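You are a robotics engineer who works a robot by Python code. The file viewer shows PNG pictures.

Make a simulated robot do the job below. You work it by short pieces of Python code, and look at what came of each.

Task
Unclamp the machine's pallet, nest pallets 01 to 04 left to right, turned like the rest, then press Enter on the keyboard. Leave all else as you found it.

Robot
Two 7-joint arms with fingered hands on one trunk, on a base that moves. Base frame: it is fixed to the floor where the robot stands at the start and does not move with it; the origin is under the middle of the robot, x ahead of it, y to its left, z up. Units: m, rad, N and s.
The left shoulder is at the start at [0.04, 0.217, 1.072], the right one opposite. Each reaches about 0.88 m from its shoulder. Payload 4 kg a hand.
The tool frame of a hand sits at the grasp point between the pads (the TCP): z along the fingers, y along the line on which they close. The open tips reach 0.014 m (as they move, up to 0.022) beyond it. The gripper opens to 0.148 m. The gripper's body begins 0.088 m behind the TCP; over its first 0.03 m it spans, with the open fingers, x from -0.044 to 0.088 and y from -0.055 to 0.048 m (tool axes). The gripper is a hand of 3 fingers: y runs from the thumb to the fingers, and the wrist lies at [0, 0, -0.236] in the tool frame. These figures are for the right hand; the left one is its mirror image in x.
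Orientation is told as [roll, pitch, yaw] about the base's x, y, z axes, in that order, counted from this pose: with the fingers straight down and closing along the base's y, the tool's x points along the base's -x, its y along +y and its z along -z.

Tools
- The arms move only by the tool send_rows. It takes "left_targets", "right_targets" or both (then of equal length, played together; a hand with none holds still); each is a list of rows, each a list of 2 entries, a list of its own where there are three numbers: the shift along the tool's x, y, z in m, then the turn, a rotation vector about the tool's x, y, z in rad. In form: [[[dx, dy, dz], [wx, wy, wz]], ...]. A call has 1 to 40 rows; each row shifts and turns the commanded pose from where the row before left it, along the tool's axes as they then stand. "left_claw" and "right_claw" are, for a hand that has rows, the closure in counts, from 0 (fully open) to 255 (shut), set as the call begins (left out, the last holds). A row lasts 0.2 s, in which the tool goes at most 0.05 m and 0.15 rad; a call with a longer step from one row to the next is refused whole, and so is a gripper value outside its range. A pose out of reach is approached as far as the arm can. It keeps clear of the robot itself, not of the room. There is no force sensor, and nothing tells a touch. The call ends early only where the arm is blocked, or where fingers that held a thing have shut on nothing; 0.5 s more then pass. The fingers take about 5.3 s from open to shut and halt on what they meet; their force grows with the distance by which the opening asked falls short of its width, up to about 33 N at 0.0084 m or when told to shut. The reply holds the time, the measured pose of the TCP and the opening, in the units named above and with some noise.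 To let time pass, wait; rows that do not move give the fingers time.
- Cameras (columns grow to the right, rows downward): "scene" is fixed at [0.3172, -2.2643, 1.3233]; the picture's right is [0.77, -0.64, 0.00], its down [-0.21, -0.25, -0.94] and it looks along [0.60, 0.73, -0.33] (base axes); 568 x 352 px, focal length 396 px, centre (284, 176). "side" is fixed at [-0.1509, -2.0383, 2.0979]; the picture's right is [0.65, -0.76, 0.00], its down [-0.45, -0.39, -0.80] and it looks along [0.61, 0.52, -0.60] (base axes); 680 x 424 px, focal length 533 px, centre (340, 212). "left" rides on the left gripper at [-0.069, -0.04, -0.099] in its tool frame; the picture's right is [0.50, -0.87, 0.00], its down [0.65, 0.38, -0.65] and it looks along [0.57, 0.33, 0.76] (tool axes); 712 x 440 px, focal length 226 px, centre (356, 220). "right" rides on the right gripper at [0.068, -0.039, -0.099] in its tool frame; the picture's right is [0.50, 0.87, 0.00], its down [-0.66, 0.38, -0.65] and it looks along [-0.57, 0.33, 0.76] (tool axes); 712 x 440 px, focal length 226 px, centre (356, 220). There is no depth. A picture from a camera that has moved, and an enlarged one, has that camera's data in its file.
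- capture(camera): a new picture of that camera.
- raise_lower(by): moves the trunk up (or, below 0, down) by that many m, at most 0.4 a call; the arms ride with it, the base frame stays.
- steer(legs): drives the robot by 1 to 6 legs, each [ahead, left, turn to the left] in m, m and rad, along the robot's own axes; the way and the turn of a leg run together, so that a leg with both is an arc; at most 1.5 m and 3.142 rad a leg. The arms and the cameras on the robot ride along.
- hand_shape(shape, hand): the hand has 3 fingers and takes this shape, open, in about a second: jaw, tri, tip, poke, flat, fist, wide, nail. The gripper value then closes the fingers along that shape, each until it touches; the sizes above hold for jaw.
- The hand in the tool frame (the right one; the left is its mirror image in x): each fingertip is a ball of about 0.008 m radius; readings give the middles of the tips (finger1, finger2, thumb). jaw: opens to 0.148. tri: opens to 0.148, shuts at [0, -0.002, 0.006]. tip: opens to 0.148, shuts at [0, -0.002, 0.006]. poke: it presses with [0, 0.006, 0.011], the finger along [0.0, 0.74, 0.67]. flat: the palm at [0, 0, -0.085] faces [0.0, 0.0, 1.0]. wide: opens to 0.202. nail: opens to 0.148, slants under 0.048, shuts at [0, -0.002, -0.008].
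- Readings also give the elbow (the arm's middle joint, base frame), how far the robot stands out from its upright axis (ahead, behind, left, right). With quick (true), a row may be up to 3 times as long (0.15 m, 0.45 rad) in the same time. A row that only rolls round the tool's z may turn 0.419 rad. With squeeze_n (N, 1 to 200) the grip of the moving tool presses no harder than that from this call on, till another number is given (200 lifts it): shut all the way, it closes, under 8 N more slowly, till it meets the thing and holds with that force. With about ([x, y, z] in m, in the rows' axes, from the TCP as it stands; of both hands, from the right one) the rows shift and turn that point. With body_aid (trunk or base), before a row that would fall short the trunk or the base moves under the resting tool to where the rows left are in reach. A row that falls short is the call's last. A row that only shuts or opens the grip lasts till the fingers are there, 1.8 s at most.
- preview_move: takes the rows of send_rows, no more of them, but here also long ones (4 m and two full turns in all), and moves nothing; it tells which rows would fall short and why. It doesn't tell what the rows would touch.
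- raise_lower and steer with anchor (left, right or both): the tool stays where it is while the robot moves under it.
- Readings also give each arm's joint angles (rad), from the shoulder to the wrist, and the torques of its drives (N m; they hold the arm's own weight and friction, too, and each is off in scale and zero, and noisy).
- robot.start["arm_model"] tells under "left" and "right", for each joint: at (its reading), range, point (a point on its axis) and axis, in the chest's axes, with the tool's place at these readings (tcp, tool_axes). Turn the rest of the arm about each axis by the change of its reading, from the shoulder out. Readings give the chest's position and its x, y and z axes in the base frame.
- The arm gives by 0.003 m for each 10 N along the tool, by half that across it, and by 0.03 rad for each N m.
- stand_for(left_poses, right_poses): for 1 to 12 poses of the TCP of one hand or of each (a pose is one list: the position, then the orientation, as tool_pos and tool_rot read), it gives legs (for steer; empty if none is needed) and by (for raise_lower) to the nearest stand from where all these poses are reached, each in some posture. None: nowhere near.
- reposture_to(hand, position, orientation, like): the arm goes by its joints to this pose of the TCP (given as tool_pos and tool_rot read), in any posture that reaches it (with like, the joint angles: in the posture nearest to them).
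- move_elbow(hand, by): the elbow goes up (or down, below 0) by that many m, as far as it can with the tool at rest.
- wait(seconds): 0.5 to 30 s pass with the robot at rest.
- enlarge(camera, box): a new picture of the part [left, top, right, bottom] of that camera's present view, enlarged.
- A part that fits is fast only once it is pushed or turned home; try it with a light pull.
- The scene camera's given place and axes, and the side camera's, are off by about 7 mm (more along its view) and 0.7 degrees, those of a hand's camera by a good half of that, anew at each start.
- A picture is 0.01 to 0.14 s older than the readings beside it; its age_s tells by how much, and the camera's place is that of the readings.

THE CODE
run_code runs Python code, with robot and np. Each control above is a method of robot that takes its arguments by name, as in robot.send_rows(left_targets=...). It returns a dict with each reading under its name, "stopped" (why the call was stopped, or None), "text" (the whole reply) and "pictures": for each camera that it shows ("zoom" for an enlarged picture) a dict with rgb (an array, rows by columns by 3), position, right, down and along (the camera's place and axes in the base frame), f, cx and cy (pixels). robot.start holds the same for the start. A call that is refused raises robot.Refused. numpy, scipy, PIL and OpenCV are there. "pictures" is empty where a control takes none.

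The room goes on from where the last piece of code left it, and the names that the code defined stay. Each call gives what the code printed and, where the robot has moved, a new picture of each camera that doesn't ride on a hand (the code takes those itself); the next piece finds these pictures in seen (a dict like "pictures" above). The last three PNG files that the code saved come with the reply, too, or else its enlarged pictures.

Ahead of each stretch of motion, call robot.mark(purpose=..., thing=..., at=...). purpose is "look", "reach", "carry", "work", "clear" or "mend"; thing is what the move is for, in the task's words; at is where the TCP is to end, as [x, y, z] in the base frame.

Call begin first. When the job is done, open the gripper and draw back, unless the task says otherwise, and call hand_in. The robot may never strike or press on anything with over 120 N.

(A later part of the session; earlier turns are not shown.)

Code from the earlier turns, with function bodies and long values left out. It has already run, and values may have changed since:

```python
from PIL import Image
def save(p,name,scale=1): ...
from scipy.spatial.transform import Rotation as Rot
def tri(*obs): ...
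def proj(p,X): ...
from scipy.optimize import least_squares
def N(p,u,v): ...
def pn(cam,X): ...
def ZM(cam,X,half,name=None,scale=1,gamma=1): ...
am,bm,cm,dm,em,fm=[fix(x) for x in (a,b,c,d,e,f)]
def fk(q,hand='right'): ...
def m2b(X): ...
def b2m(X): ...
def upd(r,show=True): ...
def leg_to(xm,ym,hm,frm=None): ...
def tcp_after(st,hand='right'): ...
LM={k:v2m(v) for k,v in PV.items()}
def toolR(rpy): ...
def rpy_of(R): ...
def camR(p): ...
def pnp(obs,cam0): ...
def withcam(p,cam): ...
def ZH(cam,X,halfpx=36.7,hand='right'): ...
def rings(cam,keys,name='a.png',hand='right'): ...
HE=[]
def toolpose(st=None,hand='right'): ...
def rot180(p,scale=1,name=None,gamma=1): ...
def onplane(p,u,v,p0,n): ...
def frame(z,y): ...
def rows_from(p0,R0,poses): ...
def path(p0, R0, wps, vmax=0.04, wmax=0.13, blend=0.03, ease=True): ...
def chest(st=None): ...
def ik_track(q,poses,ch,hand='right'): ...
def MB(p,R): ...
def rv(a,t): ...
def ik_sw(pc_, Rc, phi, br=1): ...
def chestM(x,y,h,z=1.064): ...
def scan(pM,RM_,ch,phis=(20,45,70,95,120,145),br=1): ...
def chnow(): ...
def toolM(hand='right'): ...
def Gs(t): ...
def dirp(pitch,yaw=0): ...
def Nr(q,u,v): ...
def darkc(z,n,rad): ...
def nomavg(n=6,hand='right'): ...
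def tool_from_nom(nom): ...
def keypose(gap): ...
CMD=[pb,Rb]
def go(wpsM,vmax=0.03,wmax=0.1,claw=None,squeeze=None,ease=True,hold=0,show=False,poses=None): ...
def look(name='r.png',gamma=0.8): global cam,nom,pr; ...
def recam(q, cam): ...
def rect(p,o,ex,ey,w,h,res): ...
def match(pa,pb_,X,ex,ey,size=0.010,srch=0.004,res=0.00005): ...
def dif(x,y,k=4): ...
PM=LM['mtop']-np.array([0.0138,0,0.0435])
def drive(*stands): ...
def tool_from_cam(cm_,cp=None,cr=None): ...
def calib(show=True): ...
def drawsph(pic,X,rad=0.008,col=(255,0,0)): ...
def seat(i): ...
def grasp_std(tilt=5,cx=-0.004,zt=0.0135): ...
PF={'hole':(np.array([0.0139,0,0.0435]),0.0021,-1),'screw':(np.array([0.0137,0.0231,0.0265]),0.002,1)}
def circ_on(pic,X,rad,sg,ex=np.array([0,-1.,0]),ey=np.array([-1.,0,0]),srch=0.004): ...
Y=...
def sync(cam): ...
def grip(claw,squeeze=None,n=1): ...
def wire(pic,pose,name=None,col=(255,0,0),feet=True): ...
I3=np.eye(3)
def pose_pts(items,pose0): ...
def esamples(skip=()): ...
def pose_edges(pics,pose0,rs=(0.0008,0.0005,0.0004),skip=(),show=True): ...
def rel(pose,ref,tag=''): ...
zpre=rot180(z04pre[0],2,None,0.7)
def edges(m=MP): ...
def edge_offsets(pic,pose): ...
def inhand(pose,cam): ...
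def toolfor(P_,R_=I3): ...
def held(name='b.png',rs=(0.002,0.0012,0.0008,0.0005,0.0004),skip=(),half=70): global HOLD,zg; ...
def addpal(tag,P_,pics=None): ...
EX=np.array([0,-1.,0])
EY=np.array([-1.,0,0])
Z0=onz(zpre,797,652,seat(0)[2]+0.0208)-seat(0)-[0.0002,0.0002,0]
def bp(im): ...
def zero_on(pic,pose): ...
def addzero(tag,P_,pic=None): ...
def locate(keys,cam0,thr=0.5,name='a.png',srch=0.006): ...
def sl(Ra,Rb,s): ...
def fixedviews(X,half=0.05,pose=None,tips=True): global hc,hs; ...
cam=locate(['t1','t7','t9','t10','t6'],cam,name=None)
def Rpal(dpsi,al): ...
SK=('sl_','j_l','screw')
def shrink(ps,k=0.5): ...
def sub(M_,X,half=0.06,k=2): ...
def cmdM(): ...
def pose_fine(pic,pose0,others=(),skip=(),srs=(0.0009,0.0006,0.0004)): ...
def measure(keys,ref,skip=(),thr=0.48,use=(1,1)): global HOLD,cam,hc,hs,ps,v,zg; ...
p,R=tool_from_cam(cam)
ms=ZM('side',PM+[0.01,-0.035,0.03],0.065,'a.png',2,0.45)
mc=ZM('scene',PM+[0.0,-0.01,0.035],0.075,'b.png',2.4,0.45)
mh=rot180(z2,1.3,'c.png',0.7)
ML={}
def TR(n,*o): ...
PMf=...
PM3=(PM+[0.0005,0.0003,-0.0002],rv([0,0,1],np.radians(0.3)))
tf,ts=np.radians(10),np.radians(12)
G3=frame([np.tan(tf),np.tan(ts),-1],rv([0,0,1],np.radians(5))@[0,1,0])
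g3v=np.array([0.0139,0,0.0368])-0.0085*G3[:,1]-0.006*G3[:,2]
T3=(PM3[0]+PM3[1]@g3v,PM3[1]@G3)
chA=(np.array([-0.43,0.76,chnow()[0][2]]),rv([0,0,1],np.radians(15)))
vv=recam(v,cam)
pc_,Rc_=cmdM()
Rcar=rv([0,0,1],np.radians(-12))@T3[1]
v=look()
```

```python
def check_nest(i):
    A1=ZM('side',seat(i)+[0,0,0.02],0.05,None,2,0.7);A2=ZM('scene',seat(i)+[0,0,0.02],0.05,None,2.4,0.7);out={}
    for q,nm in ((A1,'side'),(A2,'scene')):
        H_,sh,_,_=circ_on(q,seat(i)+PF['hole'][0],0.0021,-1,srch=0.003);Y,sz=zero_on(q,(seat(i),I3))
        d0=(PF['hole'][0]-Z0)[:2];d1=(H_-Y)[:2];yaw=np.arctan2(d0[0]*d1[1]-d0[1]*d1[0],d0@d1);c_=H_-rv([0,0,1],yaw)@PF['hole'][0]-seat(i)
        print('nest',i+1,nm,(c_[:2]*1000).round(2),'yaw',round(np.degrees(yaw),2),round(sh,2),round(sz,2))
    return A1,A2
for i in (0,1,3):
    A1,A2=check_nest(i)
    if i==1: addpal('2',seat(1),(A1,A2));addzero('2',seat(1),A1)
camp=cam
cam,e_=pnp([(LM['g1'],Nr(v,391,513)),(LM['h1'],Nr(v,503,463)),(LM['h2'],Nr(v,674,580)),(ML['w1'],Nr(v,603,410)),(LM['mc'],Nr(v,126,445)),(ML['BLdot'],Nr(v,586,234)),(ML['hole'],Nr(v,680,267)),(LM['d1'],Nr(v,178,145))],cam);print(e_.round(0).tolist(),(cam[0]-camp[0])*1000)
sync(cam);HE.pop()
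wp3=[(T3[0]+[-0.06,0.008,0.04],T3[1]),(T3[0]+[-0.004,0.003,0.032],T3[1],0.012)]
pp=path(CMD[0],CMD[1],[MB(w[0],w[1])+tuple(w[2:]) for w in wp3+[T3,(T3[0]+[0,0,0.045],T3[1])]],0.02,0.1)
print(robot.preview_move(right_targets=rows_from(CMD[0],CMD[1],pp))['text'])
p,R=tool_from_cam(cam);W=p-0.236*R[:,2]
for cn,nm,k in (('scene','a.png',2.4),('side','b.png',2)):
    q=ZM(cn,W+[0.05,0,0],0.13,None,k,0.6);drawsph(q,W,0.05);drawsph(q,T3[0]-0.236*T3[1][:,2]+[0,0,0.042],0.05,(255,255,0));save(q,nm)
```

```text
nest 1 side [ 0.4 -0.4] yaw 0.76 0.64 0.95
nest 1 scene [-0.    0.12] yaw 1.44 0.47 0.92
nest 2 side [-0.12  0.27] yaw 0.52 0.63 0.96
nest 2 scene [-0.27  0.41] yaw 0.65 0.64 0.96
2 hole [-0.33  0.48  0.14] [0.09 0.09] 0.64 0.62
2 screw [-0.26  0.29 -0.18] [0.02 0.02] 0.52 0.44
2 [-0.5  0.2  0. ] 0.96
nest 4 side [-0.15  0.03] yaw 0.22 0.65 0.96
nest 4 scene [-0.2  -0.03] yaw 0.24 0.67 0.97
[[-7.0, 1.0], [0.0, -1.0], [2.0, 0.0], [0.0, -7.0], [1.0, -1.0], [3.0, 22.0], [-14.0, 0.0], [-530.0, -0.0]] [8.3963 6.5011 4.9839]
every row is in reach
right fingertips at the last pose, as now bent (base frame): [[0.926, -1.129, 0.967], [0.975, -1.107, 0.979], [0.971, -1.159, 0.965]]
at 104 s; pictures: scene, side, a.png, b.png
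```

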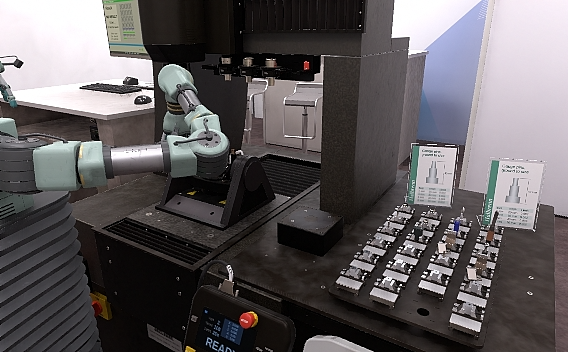

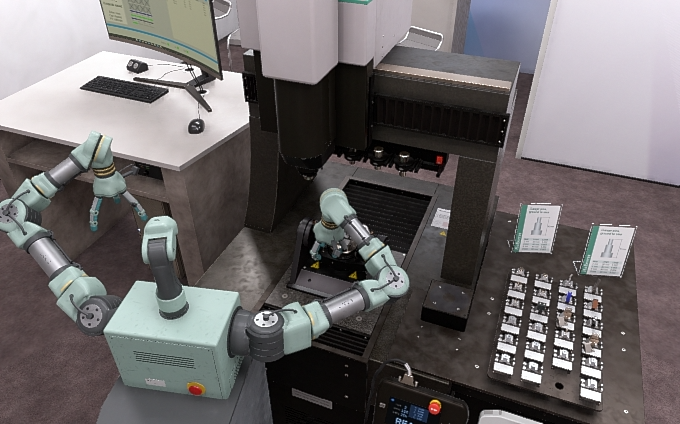

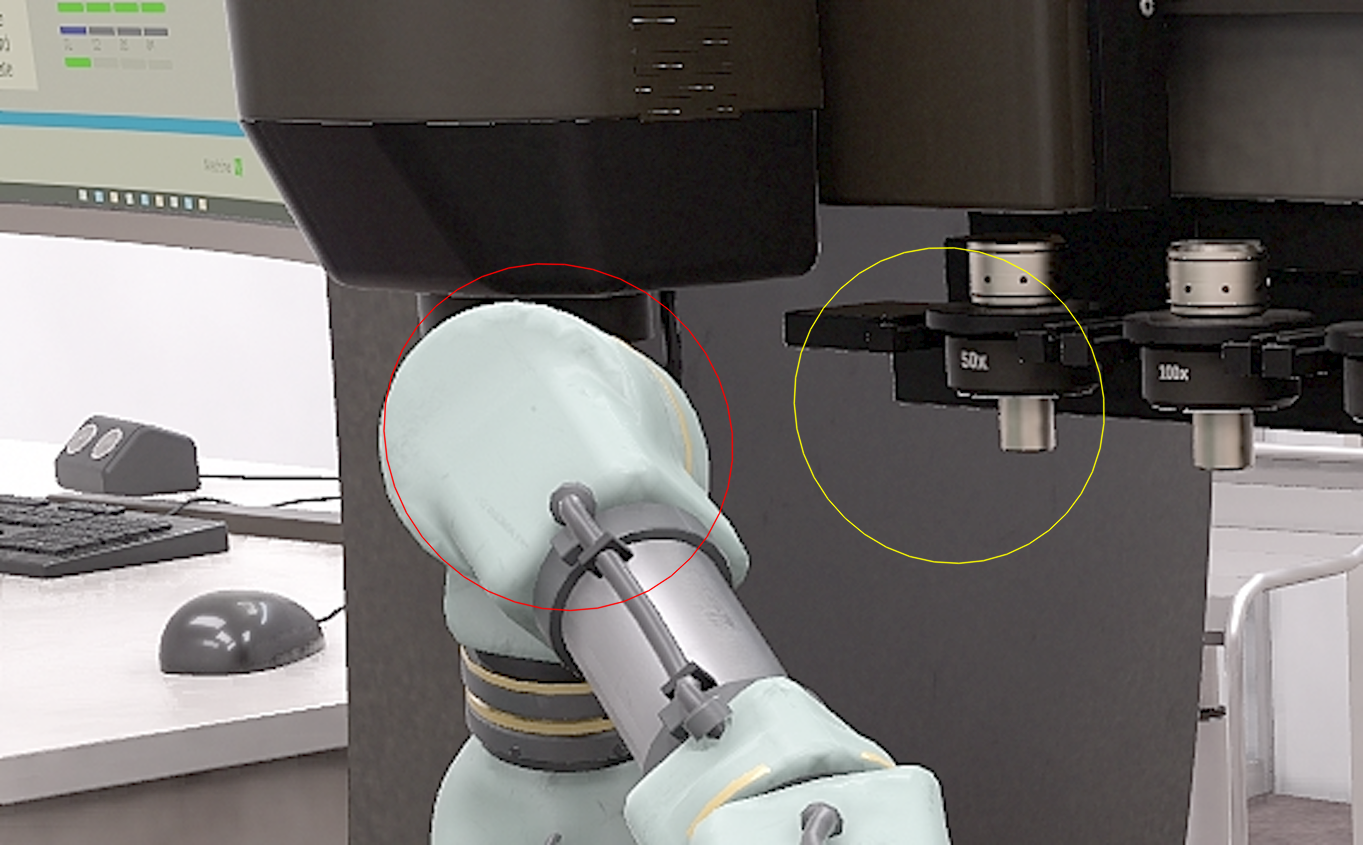

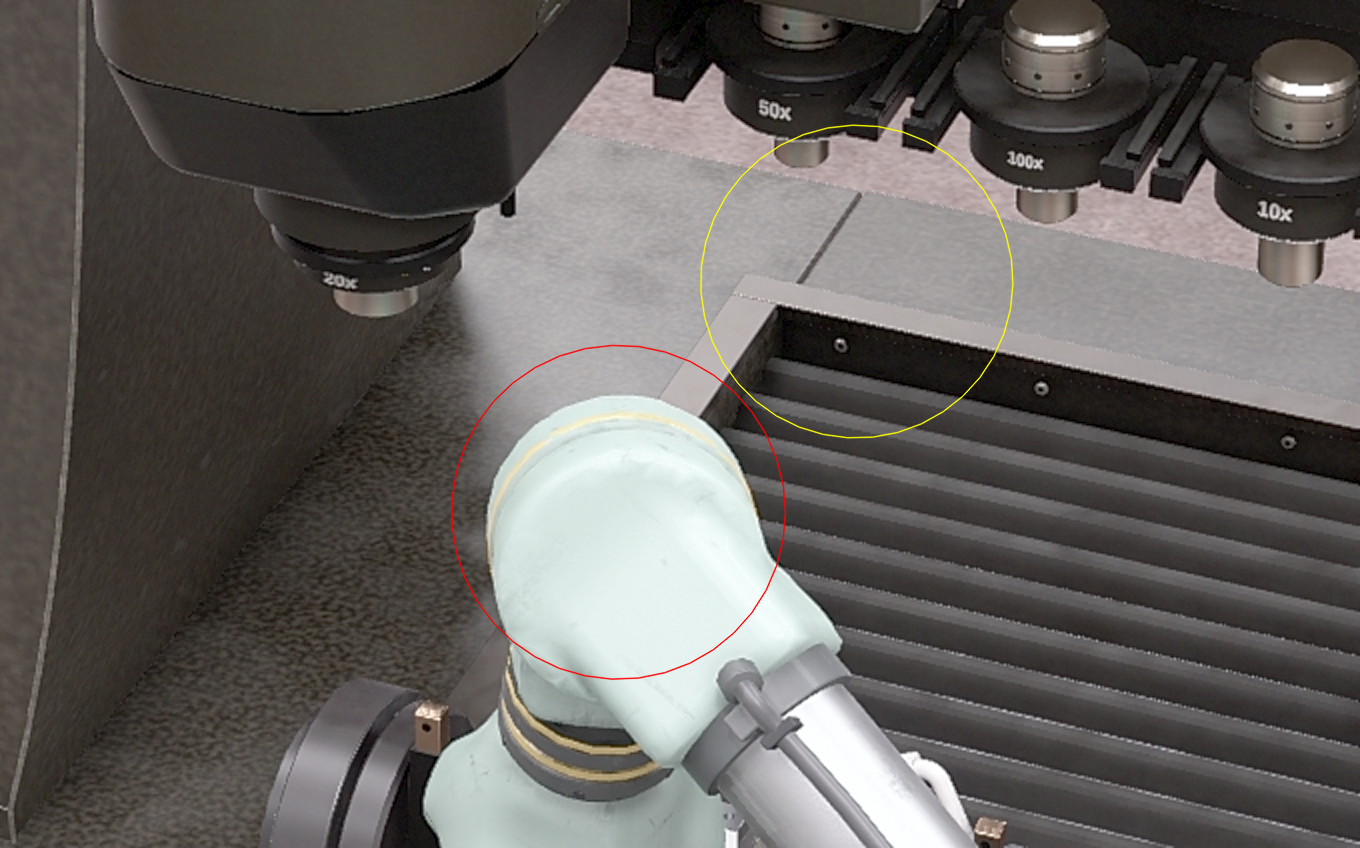

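```python
import inspect
v=look()
print(toolM()); print(cmdM()); print(T3); print(ML)
```

```text
nom-cmd mm [-6.1 -5.  -1.8] [ 0.0183 -0.0296  0.    ]
(array([0.1079, 0.6016, 0.9658]), array([[-0.9759, -0.1363,  0.1704],
       [-0.0999,  0.9733,  0.2066],
       [-0.1941,  0.1846, -0.9635]]))
(array([0.1143, 0.6058, 0.967 ]), array([[-0.9813, -0.1306,  0.1414],
       [-0.103 ,  0.9769,  0.1874],
       [-0.1626,  0.1693, -0.9721]]))
(array([0.2708, 0.5887, 0.9233]), array([[-0.9775, -0.1266,  0.1689],
       [-0.0907,  0.9744,  0.2058],
       [-0.1906,  0.1858, -0.9639]]))
{'hole': array([0.2703, 0.5983, 0.9259]), 'FRdot': array([0.2374, 0.5108, 0.9591]), 'FRtop': array([0.2435, 0.5112, 0.9637]), 'FLdot': array([0.2376, 0.7017, 0.9609]), 'BLdot': array([0.2979, 0.6927, 0.9288]), 'FRblack BR': array([0.2487, 0.5043, 0.9469]), 'FRblack FL': array([0.2366, 0.5169, 0.9476]), 'cF': array([0.2173, 0.5981, 0.8813]), 'cR': array([0.2572, 0.559 , 0.8807]), 'cL': array([0.2577, 0.6377, 0.8804]), 'cS': array([0.209 , 0.5982, 0.8702]), 'loop': array([0.317 , 0.6166, 0.9056]), 'hoseL': array([0.3157, 0.5869, 0.9123]), 'hoseR': array([0.318 , 0.5434, 0.9358]), 'diagR': array([0.234 , 0.5405, 0.8865]), 'w1': array([0.1924, 0.6142, 0.8389]), 'dl1': array([0.2328, 0.6896, 0.9261]), 'dl2': array([0.2326, 0.6674, 0.901 ]), 'trunR': array([0.2693, 0.4952, 0.9406])}
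at 104 s; pictures: r.png
```

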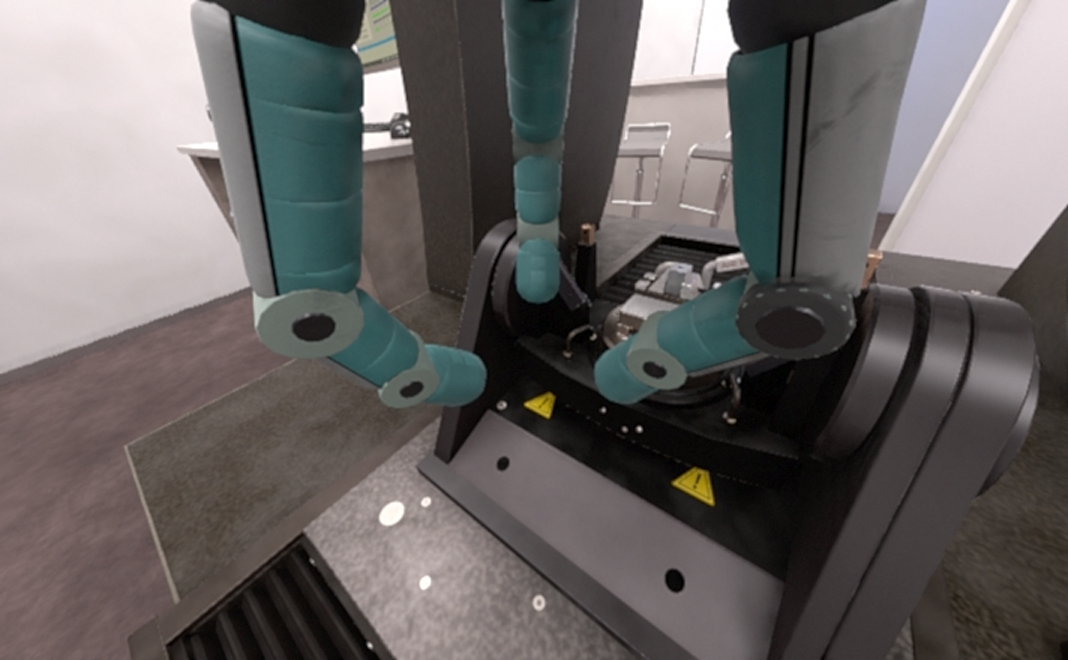

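```python
print({k:np.round(x,4) for k,x in LM.items() if k in('g1','h1','h2','mc','g2','g3','g4','d1')})
pk={'g1':(LM['g1'],391,513),'h1':(LM['h1'],503,463),'h2':(LM['h2'],674,580),'w1':(ML['w1'],603,410),'BLdot':(ML['BLdot'],586,234),'FLdot':(ML['FLdot'],586,234),'hole':(ML['hole'],680,267),'FRdot':(ML['FRdot'],870,262)}
if 'mc' in LM: pk['mc']=(LM['mc'],126,445)
for k,(X,u_,v_) in pk.items():
    print(k,((pn(cam,X)-Nr(v,u_,v_))*339).round(1))
print(cam)
```

```text
{'g1': array([0.0667, 0.7434, 0.7455]), 'g2': array([0.0635, 0.4669, 0.7454]), 'g3': array([0.4292, 0.4164, 0.7455]), 'h1': array([0.1478, 0.6841, 0.7678]), 'h2': array([0.1486, 0.5353, 0.7672]), 'mc': array([-0.0682,  1.076 ,  0.7313]), 'd1': array([0.3692, 1.3463, 0.9628])}
g1 [-0.6  1.1]
h1 [0.9 0.4]
h2 [2.3 3.4]
w1 [2.  1.2]
BLdot [2.3 2.1]
FLdot [51.8 21.9]
hole [1.5 0.2]
FRdot [11.6 -2.7]
mc [-0.1 -1.2]
(array([0.0295, 0.5395, 1.0331]), array([[-0.602 ,  0.4808,  0.6375],
       [ 0.7962,  0.3012,  0.5248],
       [ 0.0603,  0.8235, -0.5641]]))
at 104 s; pictures: none, as the robot has not moved
```

```python
tiles=[]
for k in ('g1','h1','h2','w1','BLdot','hole','FRdot'):
    X=pk[k][0];z=rot180(ZH(cam,X,14),1,None,0.7)
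    im=np.ascontiguousarray(z['rgb']).copy()
    uv=proj(z,X) if False else None
    tiles.append((k,z))
print(SK)
Image.fromarray(np.vstack([np.hstack([t[1]['rgb'][70:370,206:506] for t in tiles[:4]]),np.hstack([t[1]['rgb'][70:370,206:506] for t in tiles[3:7]])])).save('a.png')
```

```text
('sl_', 'j_l', 'screw')
at 104 s; pictures: a.png
```

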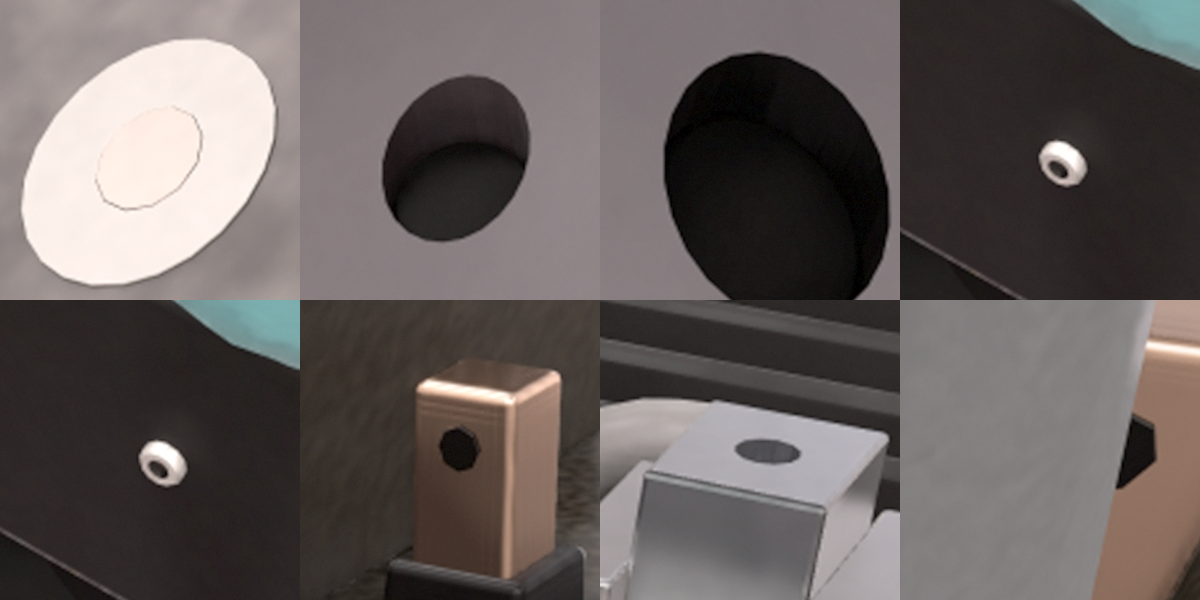

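```python
offs={'g1':(0,10),'h1':(6,8),'h2':(26,35),'w1':(12,13),'BLdot':(10,-2),'hole':(17,1)}
TZ=dict(tiles)
obs=[(pk[k][0],-N(TZ[k],206+150+o[0],70+150+o[1])) for k,o in offs.items()]
def pnp_reg(obs,cam0,sig=0.0007,sp=0.002,sr=0.003):
    X=np.array([o[0] for o in obs]);n=np.array([o[1] for o in obs]);dep=((X-cam0[0])@cam0[1])[:,2:]
    def mk(x): return cam0[0]+x[:3],cam0[1]@Rot.from_rotvec(x[3:]).as_matrix()
    def f_(x): return np.r_[((pn(mk(x),X)-n)*dep/sig).ravel(),x[:3]/sp,x[3:]/sr]
    s=least_squares(f_,np.zeros(6),loss='soft_l1',f_scale=2,x_scale=0.01)
    print('res mm',(s.fun[:-6].reshape(-1,2)*sig*1000).round(2).tolist(),'d',(s.x*1000).round(2))
    return mk(s.x)
cam=pnp_reg(obs,cam);HE.pop();sync(cam);print(cmdM())
assert np.linalg.norm(cmdM()[0]-toolM()[0])<0.003
robot.mark(purpose='reach',thing='pallet 03 in the machine',at=m2b(T3[0]).tolist())
r=go(wp3,vmax=0.025,claw=174)
v=look()
```

```text
res mm [[0.0, -0.32], [-0.0, -0.33], [0.42, 0.55], [-0.05, 0.19], [-0.11, -0.02], [-0.21, -0.02]] d [ 0.95  1.21 -0.68 -0.32  1.12 -0.34]
(array([0.1088, 0.6019, 0.9647]), array([[-0.9759, -0.1369,  0.1699],
       [-0.1007,  0.9734,  0.2057],
       [-0.1936,  0.1837, -0.9637]]))
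rows 11 t 106.9 stopped None err mm [ 2.  -0.7  0.1] rot [-0.0014  0.0024  0.0013] q [1.452, 0.62, -0.799, 1.101, 2.108, -2.388, -0.213] gap 0.0481 tips [[0.0277, 0.0159, 0.0054], [-0.0287, 0.0159, 0.0069], [0.0001, -0.0307, 0.0048]] tq [19.24, 0.75, 4.71, 2.78, 0.05, 0.21, -0.01]
nom-cmd mm [ 0.8 -0.3  1.1] [-0.0004  0.0045  0.0022]
at 107 s; pictures: scene, side, r.png
```

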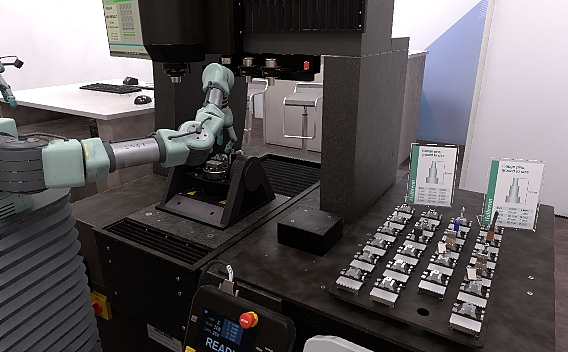

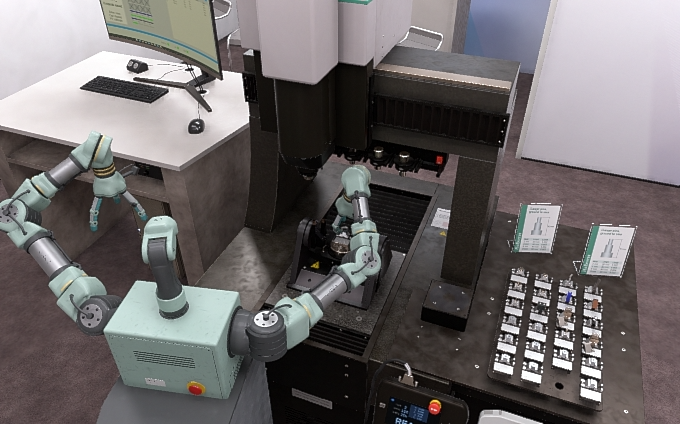

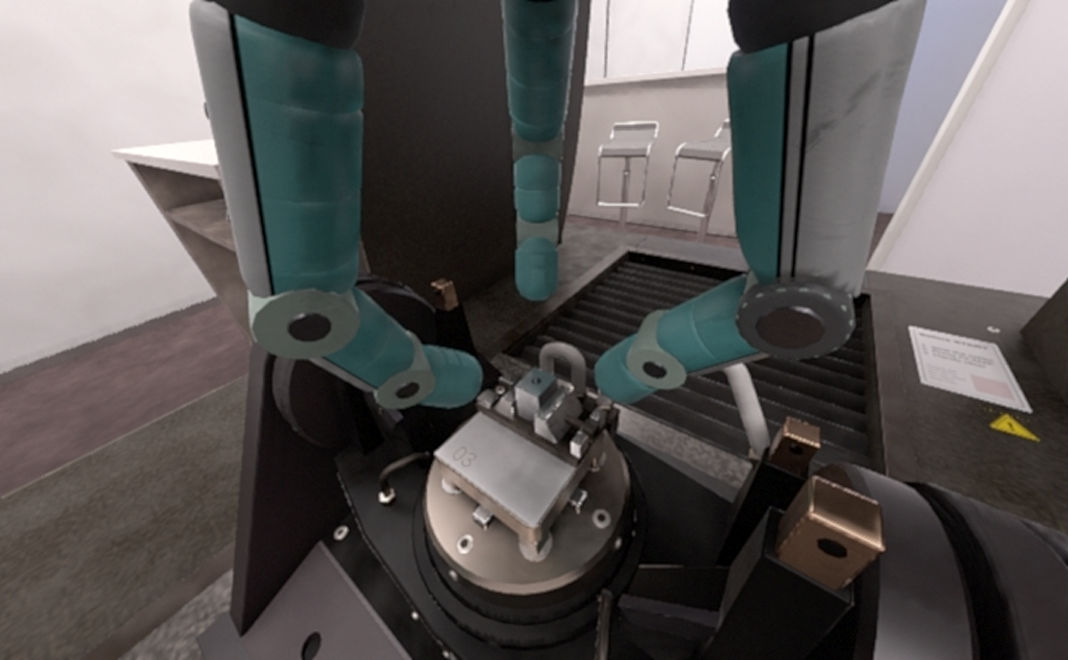

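```python
zg=rot180(ZH(cam,PM3[0]+PM3[1]@[0,0,0.022],72),2,None,0.7)
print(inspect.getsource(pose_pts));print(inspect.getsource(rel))
wire(zg,PM3,'a.png')
Y,sc=zero_on(zg,PM3);print((Y-PM3[0]-PM3[1]@Z0)*1000,sc)
for k,(off_,rad,sg) in PF.items():
    Y,sc,_,_=circ_on(zg,PM3[0]+PM3[1]@off_,rad,sg,srch=0.004);print(k,(Y-PM3[0]-PM3[1]@off_)*1000,sc)
for k in ('cF','cR'):
    z=ZH(cam,ML[k]);Y,sc,rad,_=circ_on(z,ML[k],0.0034,1,srch=0.004);print(k,(Y-ML[k])*1000,sc,rad)
```

```text
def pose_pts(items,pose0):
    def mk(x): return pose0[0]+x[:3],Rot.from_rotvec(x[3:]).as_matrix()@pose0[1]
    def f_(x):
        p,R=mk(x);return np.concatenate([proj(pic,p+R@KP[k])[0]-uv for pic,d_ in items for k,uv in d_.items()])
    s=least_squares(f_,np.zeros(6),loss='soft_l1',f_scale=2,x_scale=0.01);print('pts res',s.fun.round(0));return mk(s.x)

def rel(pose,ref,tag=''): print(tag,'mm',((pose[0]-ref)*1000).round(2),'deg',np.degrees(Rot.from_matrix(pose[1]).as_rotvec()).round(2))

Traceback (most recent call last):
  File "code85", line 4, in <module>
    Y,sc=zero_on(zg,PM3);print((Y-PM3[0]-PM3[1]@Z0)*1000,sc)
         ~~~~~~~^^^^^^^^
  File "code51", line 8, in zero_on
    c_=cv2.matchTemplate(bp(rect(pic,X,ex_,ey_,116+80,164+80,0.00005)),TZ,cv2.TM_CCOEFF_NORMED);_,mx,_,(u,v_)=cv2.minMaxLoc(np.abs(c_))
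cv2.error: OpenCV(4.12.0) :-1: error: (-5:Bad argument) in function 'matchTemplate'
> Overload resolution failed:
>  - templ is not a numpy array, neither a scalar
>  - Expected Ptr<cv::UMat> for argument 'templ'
at 107 s; pictures: a.png
```

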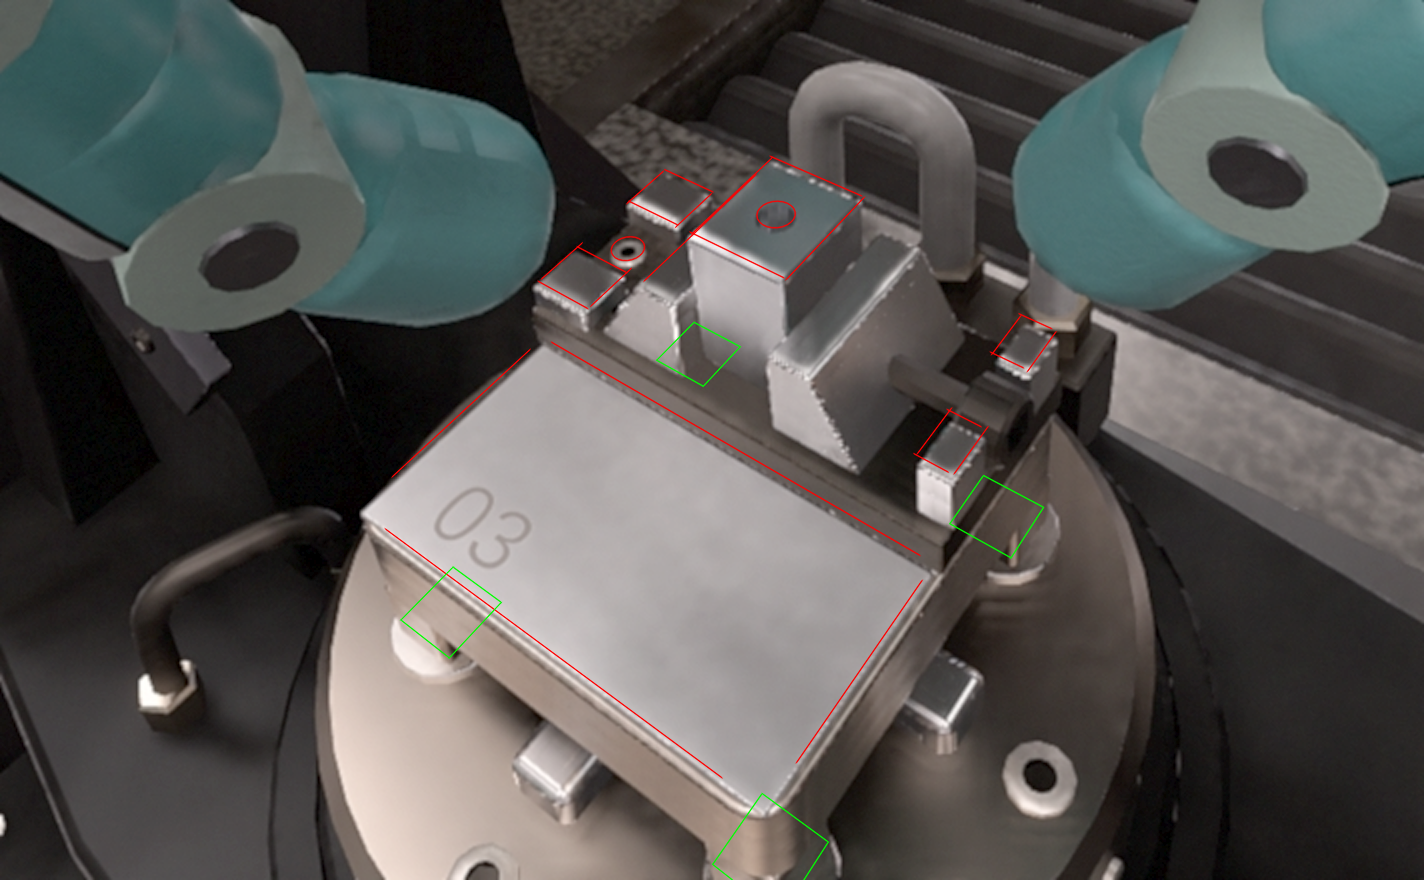

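```python
import linecache,re
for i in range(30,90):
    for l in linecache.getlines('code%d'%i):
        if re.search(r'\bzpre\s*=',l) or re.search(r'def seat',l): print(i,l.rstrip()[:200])
TZ=bp(rect(zpre,seat(0)+[0.0002,0.0002,0]+Z0,EX,EY,200,200,0.00005))[18:182,42:158]
Image.fromarray(np.clip(128+TZ*6,0,255).astype(np.uint8)).save('c.png')
Y,sc=zero_on(zg,PM3);print((Y-PM3[0]-PM3[1]@Z0)*1000,sc)
for k,(off_,rad,sg) in PF.items():
    Y,sc,_,_=circ_on(zg,PM3[0]+PM3[1]@off_,rad,sg,srch=0.004);print(k,(Y-PM3[0]-PM3[1]@off_)*1000,sc)
for k in ('cF','cR'):
    z=ZH(cam,ML[k]);Y,sc,rad,_=circ_on(z,ML[k],0.0034,1,srch=0.004);print(k,(Y-ML[k])*1000,sc,rad)
p3=pose_fine(zg,PM3);rel(p3,PM3[0]);wire(zg,p3,'a.png');cam_pre3=cam;zg_pre3=zg;v_pre3=v
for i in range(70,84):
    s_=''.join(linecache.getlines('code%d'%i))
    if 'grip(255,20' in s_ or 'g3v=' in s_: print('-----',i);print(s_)
```

```text
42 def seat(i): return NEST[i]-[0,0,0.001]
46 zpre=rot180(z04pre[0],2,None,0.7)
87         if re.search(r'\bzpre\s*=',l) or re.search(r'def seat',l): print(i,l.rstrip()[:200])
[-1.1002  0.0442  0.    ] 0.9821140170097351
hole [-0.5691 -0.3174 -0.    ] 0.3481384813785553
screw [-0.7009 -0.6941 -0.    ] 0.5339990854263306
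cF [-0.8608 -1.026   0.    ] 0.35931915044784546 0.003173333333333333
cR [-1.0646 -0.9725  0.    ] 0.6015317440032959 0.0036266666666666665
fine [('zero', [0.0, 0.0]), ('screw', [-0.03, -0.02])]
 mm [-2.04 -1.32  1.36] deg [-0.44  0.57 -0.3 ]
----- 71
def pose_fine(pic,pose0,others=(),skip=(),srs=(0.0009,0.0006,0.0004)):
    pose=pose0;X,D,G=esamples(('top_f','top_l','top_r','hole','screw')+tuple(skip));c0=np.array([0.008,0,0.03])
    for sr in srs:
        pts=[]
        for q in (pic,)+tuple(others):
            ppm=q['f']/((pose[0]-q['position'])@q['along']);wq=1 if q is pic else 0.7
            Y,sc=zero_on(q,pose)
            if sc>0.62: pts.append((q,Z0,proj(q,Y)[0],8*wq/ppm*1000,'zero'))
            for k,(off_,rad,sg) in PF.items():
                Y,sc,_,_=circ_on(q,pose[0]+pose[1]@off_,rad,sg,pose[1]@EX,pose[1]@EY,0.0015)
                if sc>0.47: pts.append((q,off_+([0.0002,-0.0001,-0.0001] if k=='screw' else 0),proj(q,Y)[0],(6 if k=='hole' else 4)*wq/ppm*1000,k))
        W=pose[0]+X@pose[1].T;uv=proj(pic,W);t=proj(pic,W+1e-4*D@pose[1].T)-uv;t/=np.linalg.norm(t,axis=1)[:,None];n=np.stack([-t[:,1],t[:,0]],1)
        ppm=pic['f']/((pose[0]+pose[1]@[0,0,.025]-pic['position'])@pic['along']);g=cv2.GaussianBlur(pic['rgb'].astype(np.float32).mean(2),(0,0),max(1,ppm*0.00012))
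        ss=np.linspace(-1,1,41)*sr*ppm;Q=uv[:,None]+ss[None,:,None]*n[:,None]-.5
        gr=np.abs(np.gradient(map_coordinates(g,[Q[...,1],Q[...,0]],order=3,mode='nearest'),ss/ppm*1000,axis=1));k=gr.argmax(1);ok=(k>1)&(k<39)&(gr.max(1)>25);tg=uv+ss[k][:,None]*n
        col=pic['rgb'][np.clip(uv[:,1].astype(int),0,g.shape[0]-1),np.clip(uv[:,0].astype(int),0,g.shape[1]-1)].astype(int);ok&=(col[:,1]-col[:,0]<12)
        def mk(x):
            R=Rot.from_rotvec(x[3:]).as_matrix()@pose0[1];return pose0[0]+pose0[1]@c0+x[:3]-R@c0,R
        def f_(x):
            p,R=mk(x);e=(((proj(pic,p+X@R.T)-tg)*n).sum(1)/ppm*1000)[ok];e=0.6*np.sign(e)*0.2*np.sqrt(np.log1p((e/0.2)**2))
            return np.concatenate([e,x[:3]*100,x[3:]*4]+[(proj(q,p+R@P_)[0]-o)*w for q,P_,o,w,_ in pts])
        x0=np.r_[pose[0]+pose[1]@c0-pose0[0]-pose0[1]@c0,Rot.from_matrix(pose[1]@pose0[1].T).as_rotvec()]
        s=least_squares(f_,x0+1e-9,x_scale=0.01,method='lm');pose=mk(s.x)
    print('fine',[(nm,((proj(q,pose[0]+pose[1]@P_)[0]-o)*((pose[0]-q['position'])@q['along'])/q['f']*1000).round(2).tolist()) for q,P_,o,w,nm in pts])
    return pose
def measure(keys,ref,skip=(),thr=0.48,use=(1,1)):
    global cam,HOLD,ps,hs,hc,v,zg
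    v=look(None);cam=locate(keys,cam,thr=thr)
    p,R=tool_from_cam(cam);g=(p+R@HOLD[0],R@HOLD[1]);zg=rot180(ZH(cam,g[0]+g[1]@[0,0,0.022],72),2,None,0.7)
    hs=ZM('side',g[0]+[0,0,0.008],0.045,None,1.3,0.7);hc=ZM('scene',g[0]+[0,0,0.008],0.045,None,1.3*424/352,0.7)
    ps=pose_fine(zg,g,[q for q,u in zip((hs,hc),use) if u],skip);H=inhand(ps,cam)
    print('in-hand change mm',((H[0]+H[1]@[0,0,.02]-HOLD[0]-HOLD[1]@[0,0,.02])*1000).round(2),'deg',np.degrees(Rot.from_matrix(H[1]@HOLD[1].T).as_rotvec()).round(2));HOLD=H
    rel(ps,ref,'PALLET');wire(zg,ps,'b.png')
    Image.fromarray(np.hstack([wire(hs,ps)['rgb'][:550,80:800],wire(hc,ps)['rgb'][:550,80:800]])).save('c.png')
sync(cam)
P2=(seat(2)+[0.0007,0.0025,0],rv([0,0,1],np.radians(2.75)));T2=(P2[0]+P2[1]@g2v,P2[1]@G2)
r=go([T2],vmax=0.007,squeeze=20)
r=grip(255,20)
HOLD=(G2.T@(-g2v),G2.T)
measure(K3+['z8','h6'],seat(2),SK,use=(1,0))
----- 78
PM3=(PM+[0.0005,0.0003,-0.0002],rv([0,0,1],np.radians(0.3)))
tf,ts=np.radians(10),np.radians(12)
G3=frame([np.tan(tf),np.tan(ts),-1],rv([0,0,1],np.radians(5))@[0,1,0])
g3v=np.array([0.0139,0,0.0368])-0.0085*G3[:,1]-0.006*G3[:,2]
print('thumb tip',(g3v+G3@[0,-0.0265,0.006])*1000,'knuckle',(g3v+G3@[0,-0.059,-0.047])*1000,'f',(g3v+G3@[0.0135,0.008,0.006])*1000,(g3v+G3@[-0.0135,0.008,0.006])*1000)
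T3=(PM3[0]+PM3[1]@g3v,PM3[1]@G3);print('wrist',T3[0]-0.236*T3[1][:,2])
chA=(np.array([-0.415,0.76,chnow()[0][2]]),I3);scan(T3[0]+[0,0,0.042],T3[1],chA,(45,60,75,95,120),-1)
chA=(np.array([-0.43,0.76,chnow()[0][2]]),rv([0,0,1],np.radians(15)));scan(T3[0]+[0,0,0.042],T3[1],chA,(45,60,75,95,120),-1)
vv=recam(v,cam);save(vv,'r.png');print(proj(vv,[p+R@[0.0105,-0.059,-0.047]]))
at 107 s; pictures: c.png, a.png
```

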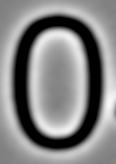

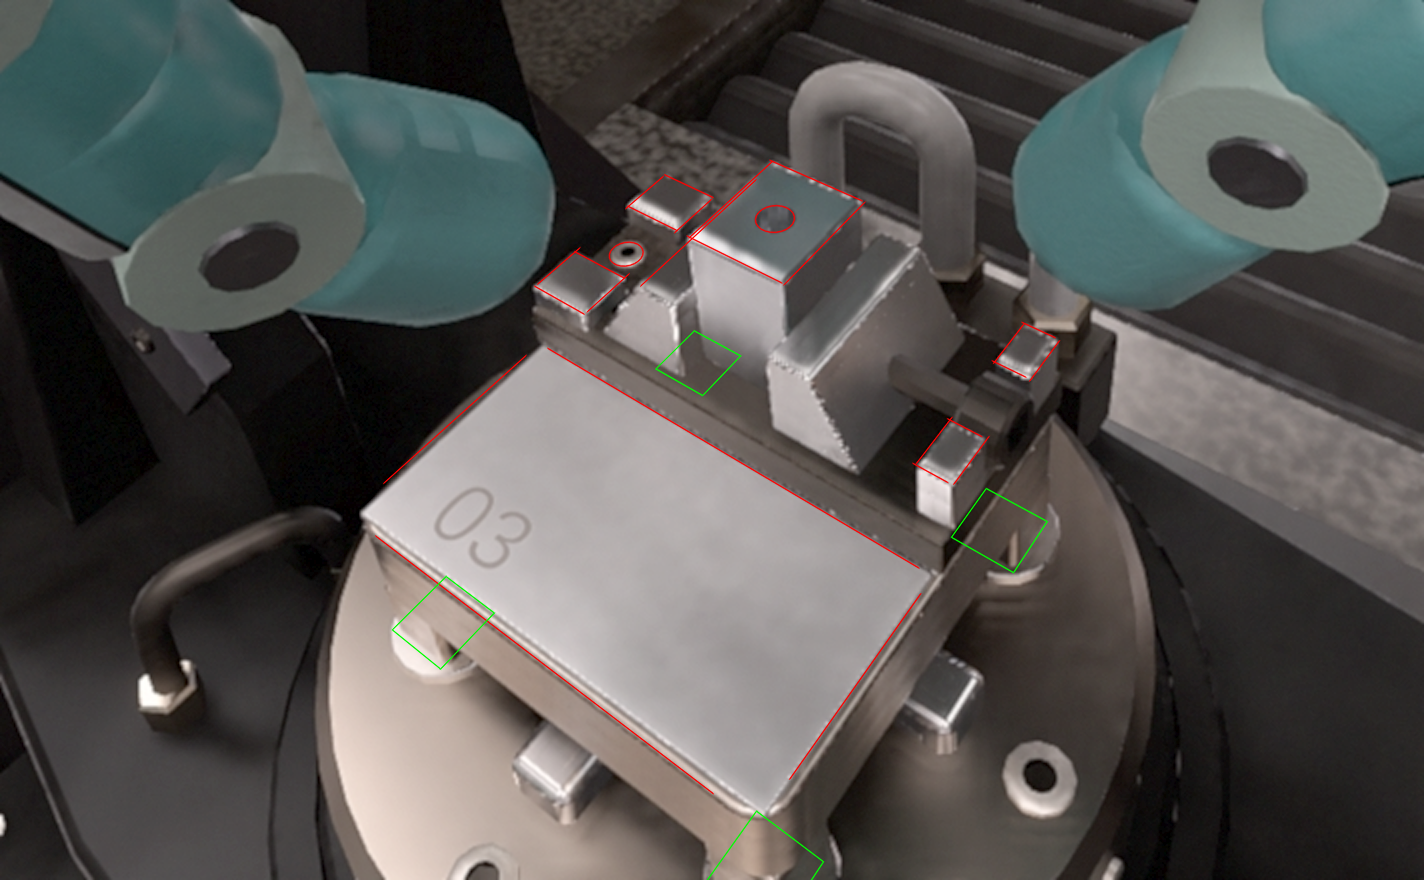

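```python
dC=np.array([0.0015,0.0008,-0.0007])
cam=(cam[0]+dC,cam[1]);cam_pre3=cam;sync(cam)
r=go([T3],vmax=0.007,squeeze=20)
v=look();cam=(cam[0]+dC,cam[1])
zg=rot180(ZH(cam,PM3[0]+PM3[1]@[0,0,0.015],85),2,None,0.7)
p3=pose_fine(zg,PM3,(),SK);rel(p3,PM3[0]);wire(zg,p3,'a.png');cam_g3=cam;zg_g3=zg
for k in ('cF','cR'):
    z=ZH(cam,ML[k]);Y,sc,rad,_=circ_on(z,ML[k],0.0034,1,srch=0.004);print(k,(Y-ML[k])*1000,sc,rad)
```

```text
rows 7 t 108.6 stopped None err mm [-1.1  0.2  0.2] rot [ 0.0042 -0.0041  0.0012] q [1.37, 0.634, -0.763, 1.136, 2.028, -2.316, -0.272] gap 0.0481 tips [[0.0277, 0.0159, 0.0054], [-0.0287, 0.0159, 0.0069], [0.0001, -0.0307, 0.0048]] tq [18.47, 1.88, 4.78, 3.19, 0.08, 0.21, -0.03]
nom-cmd mm [-0.7 -0.3  1.2] [ 0.0028 -0.0035  0.0007]
fine [('hole', [0.0, 0.02])]
 mm [-0.17  0.89  1.14] deg [1.02 0.57 0.63]
cF [1.1594 0.2675 0.    ] 0.3308901786804199 0.00306
cR [0.9156 0.5546 0.    ] 0.5879538059234619 0.0036266666666666665
at 109 s; pictures: scene, side, r.png, a.png
```

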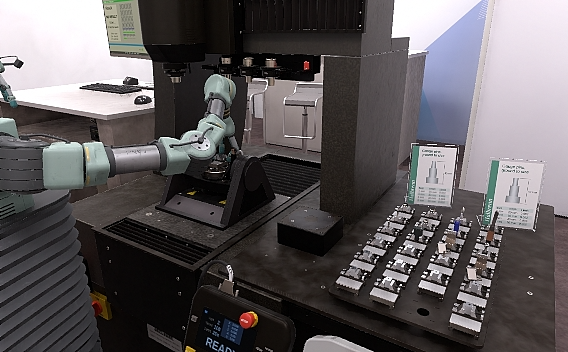

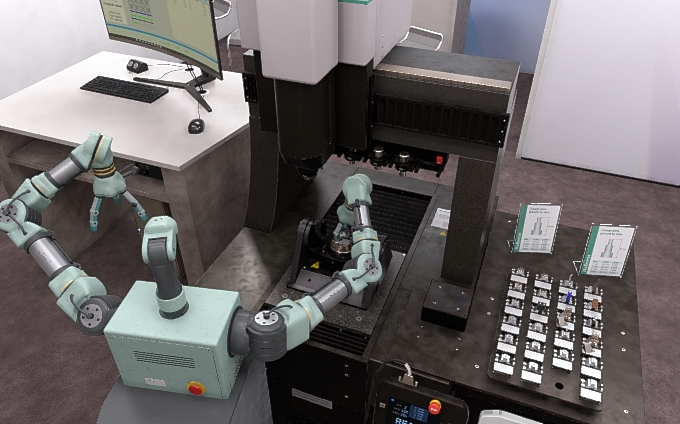

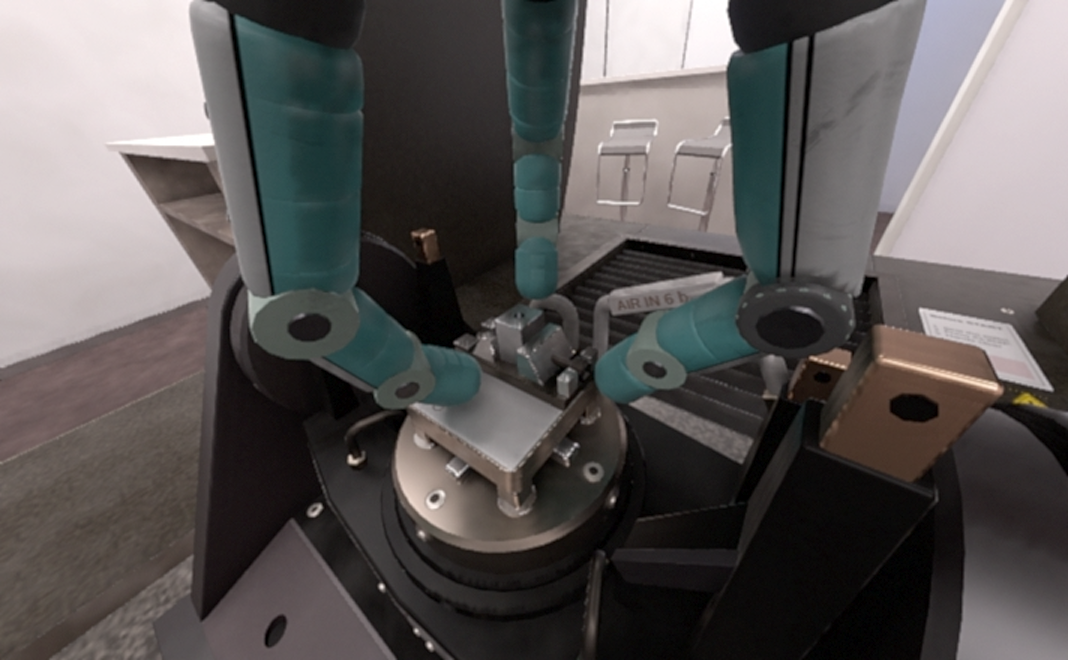

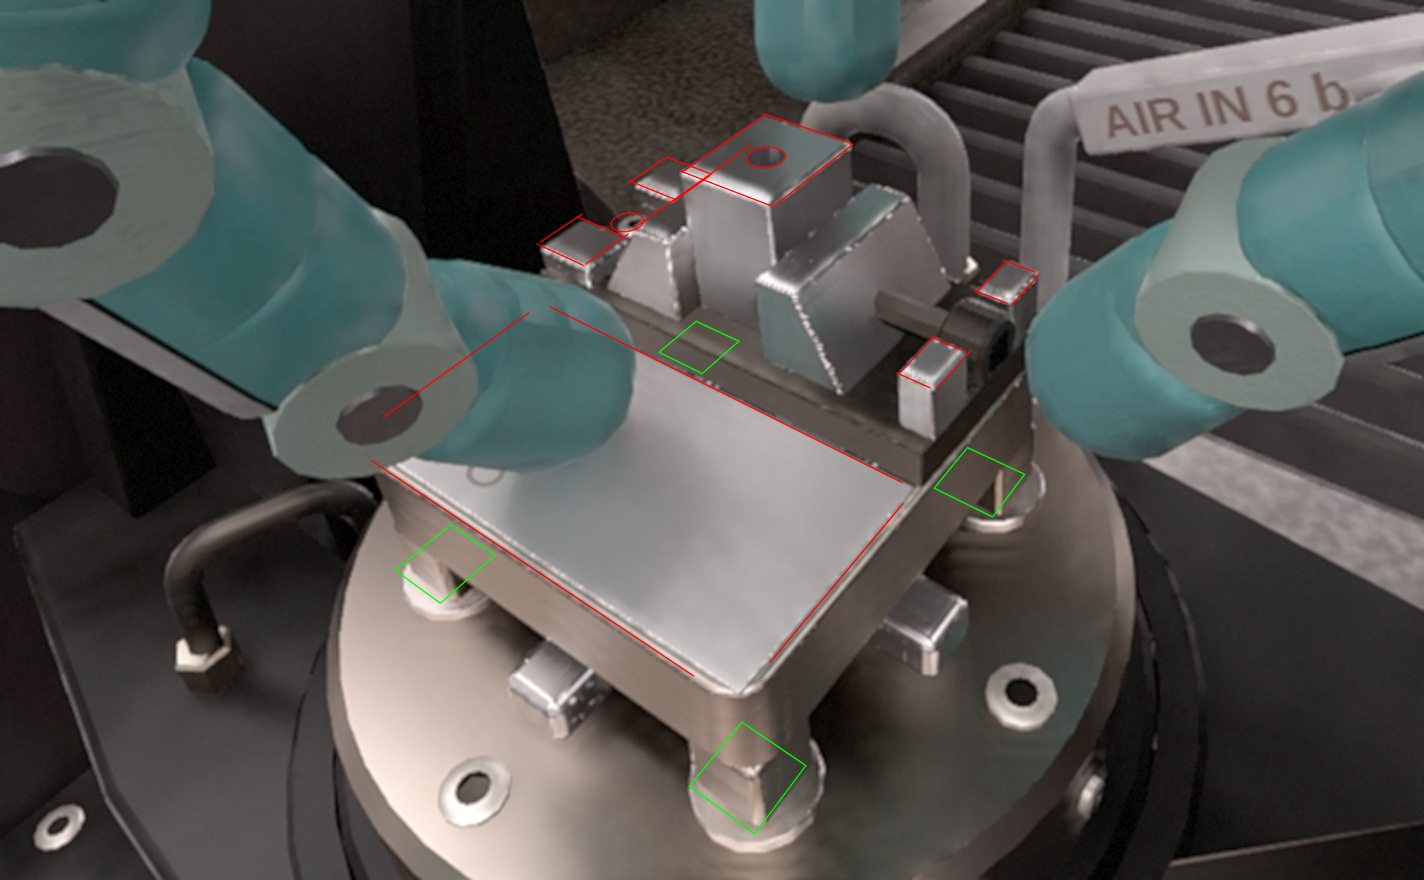

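```python
r=grip(255,20)
HOLD=(G3.T@(-g3v),G3.T)
v=look();cam=(cam[0]+dC,cam[1])
zg=rot180(ZH(cam,PM3[0]+PM3[1]@[0,0,0.015],85),2,None,0.7)
p3=pose_fine(zg,PM3,(),SK);rel(p3,PM3[0]);wire(zg,p3,'a.png');cam_c3=cam;zg_c3=zg
for k in ('cF','cR'):
    z=ZH(cam,ML[k]);Y,sc,rad,_=circ_on(z,ML[k],0.0034,1,srch=0.004);print(k,(Y-ML[k])*1000,sc,rad)
```

```text
rows 1 t 110.8 stopped None err mm [-1.8 -0.7  0.9] rot [ 0.002  -0.0023  0.0009] q [1.372, 0.634, -0.766, 1.134, 2.03, -2.32, -0.271] gap 0.0271 tips [[0.0144, 0.0082, 0.0055], [-0.0124, 0.0066, 0.0054], [-0.0001, -0.0242, 0.0051]] tq [18.73, 1.36, 4.11, 2.98, 0.18, 0.06, 0.01]
nom-cmd mm [-3.  -0.8  1. ] [0.0013 0.     0.0018]
fine []
 mm [-0.92 -0.84 -0.21] deg [-0.66  0.56  0.6 ]
cF [-0.7073  0.3831  0.    ] 0.3298456072807312 0.00306
cR [-0.8921  0.7178  0.    ] 0.5805124640464783 0.0036266666666666665
at 111 s; pictures: scene, side, r.png, a.png
```

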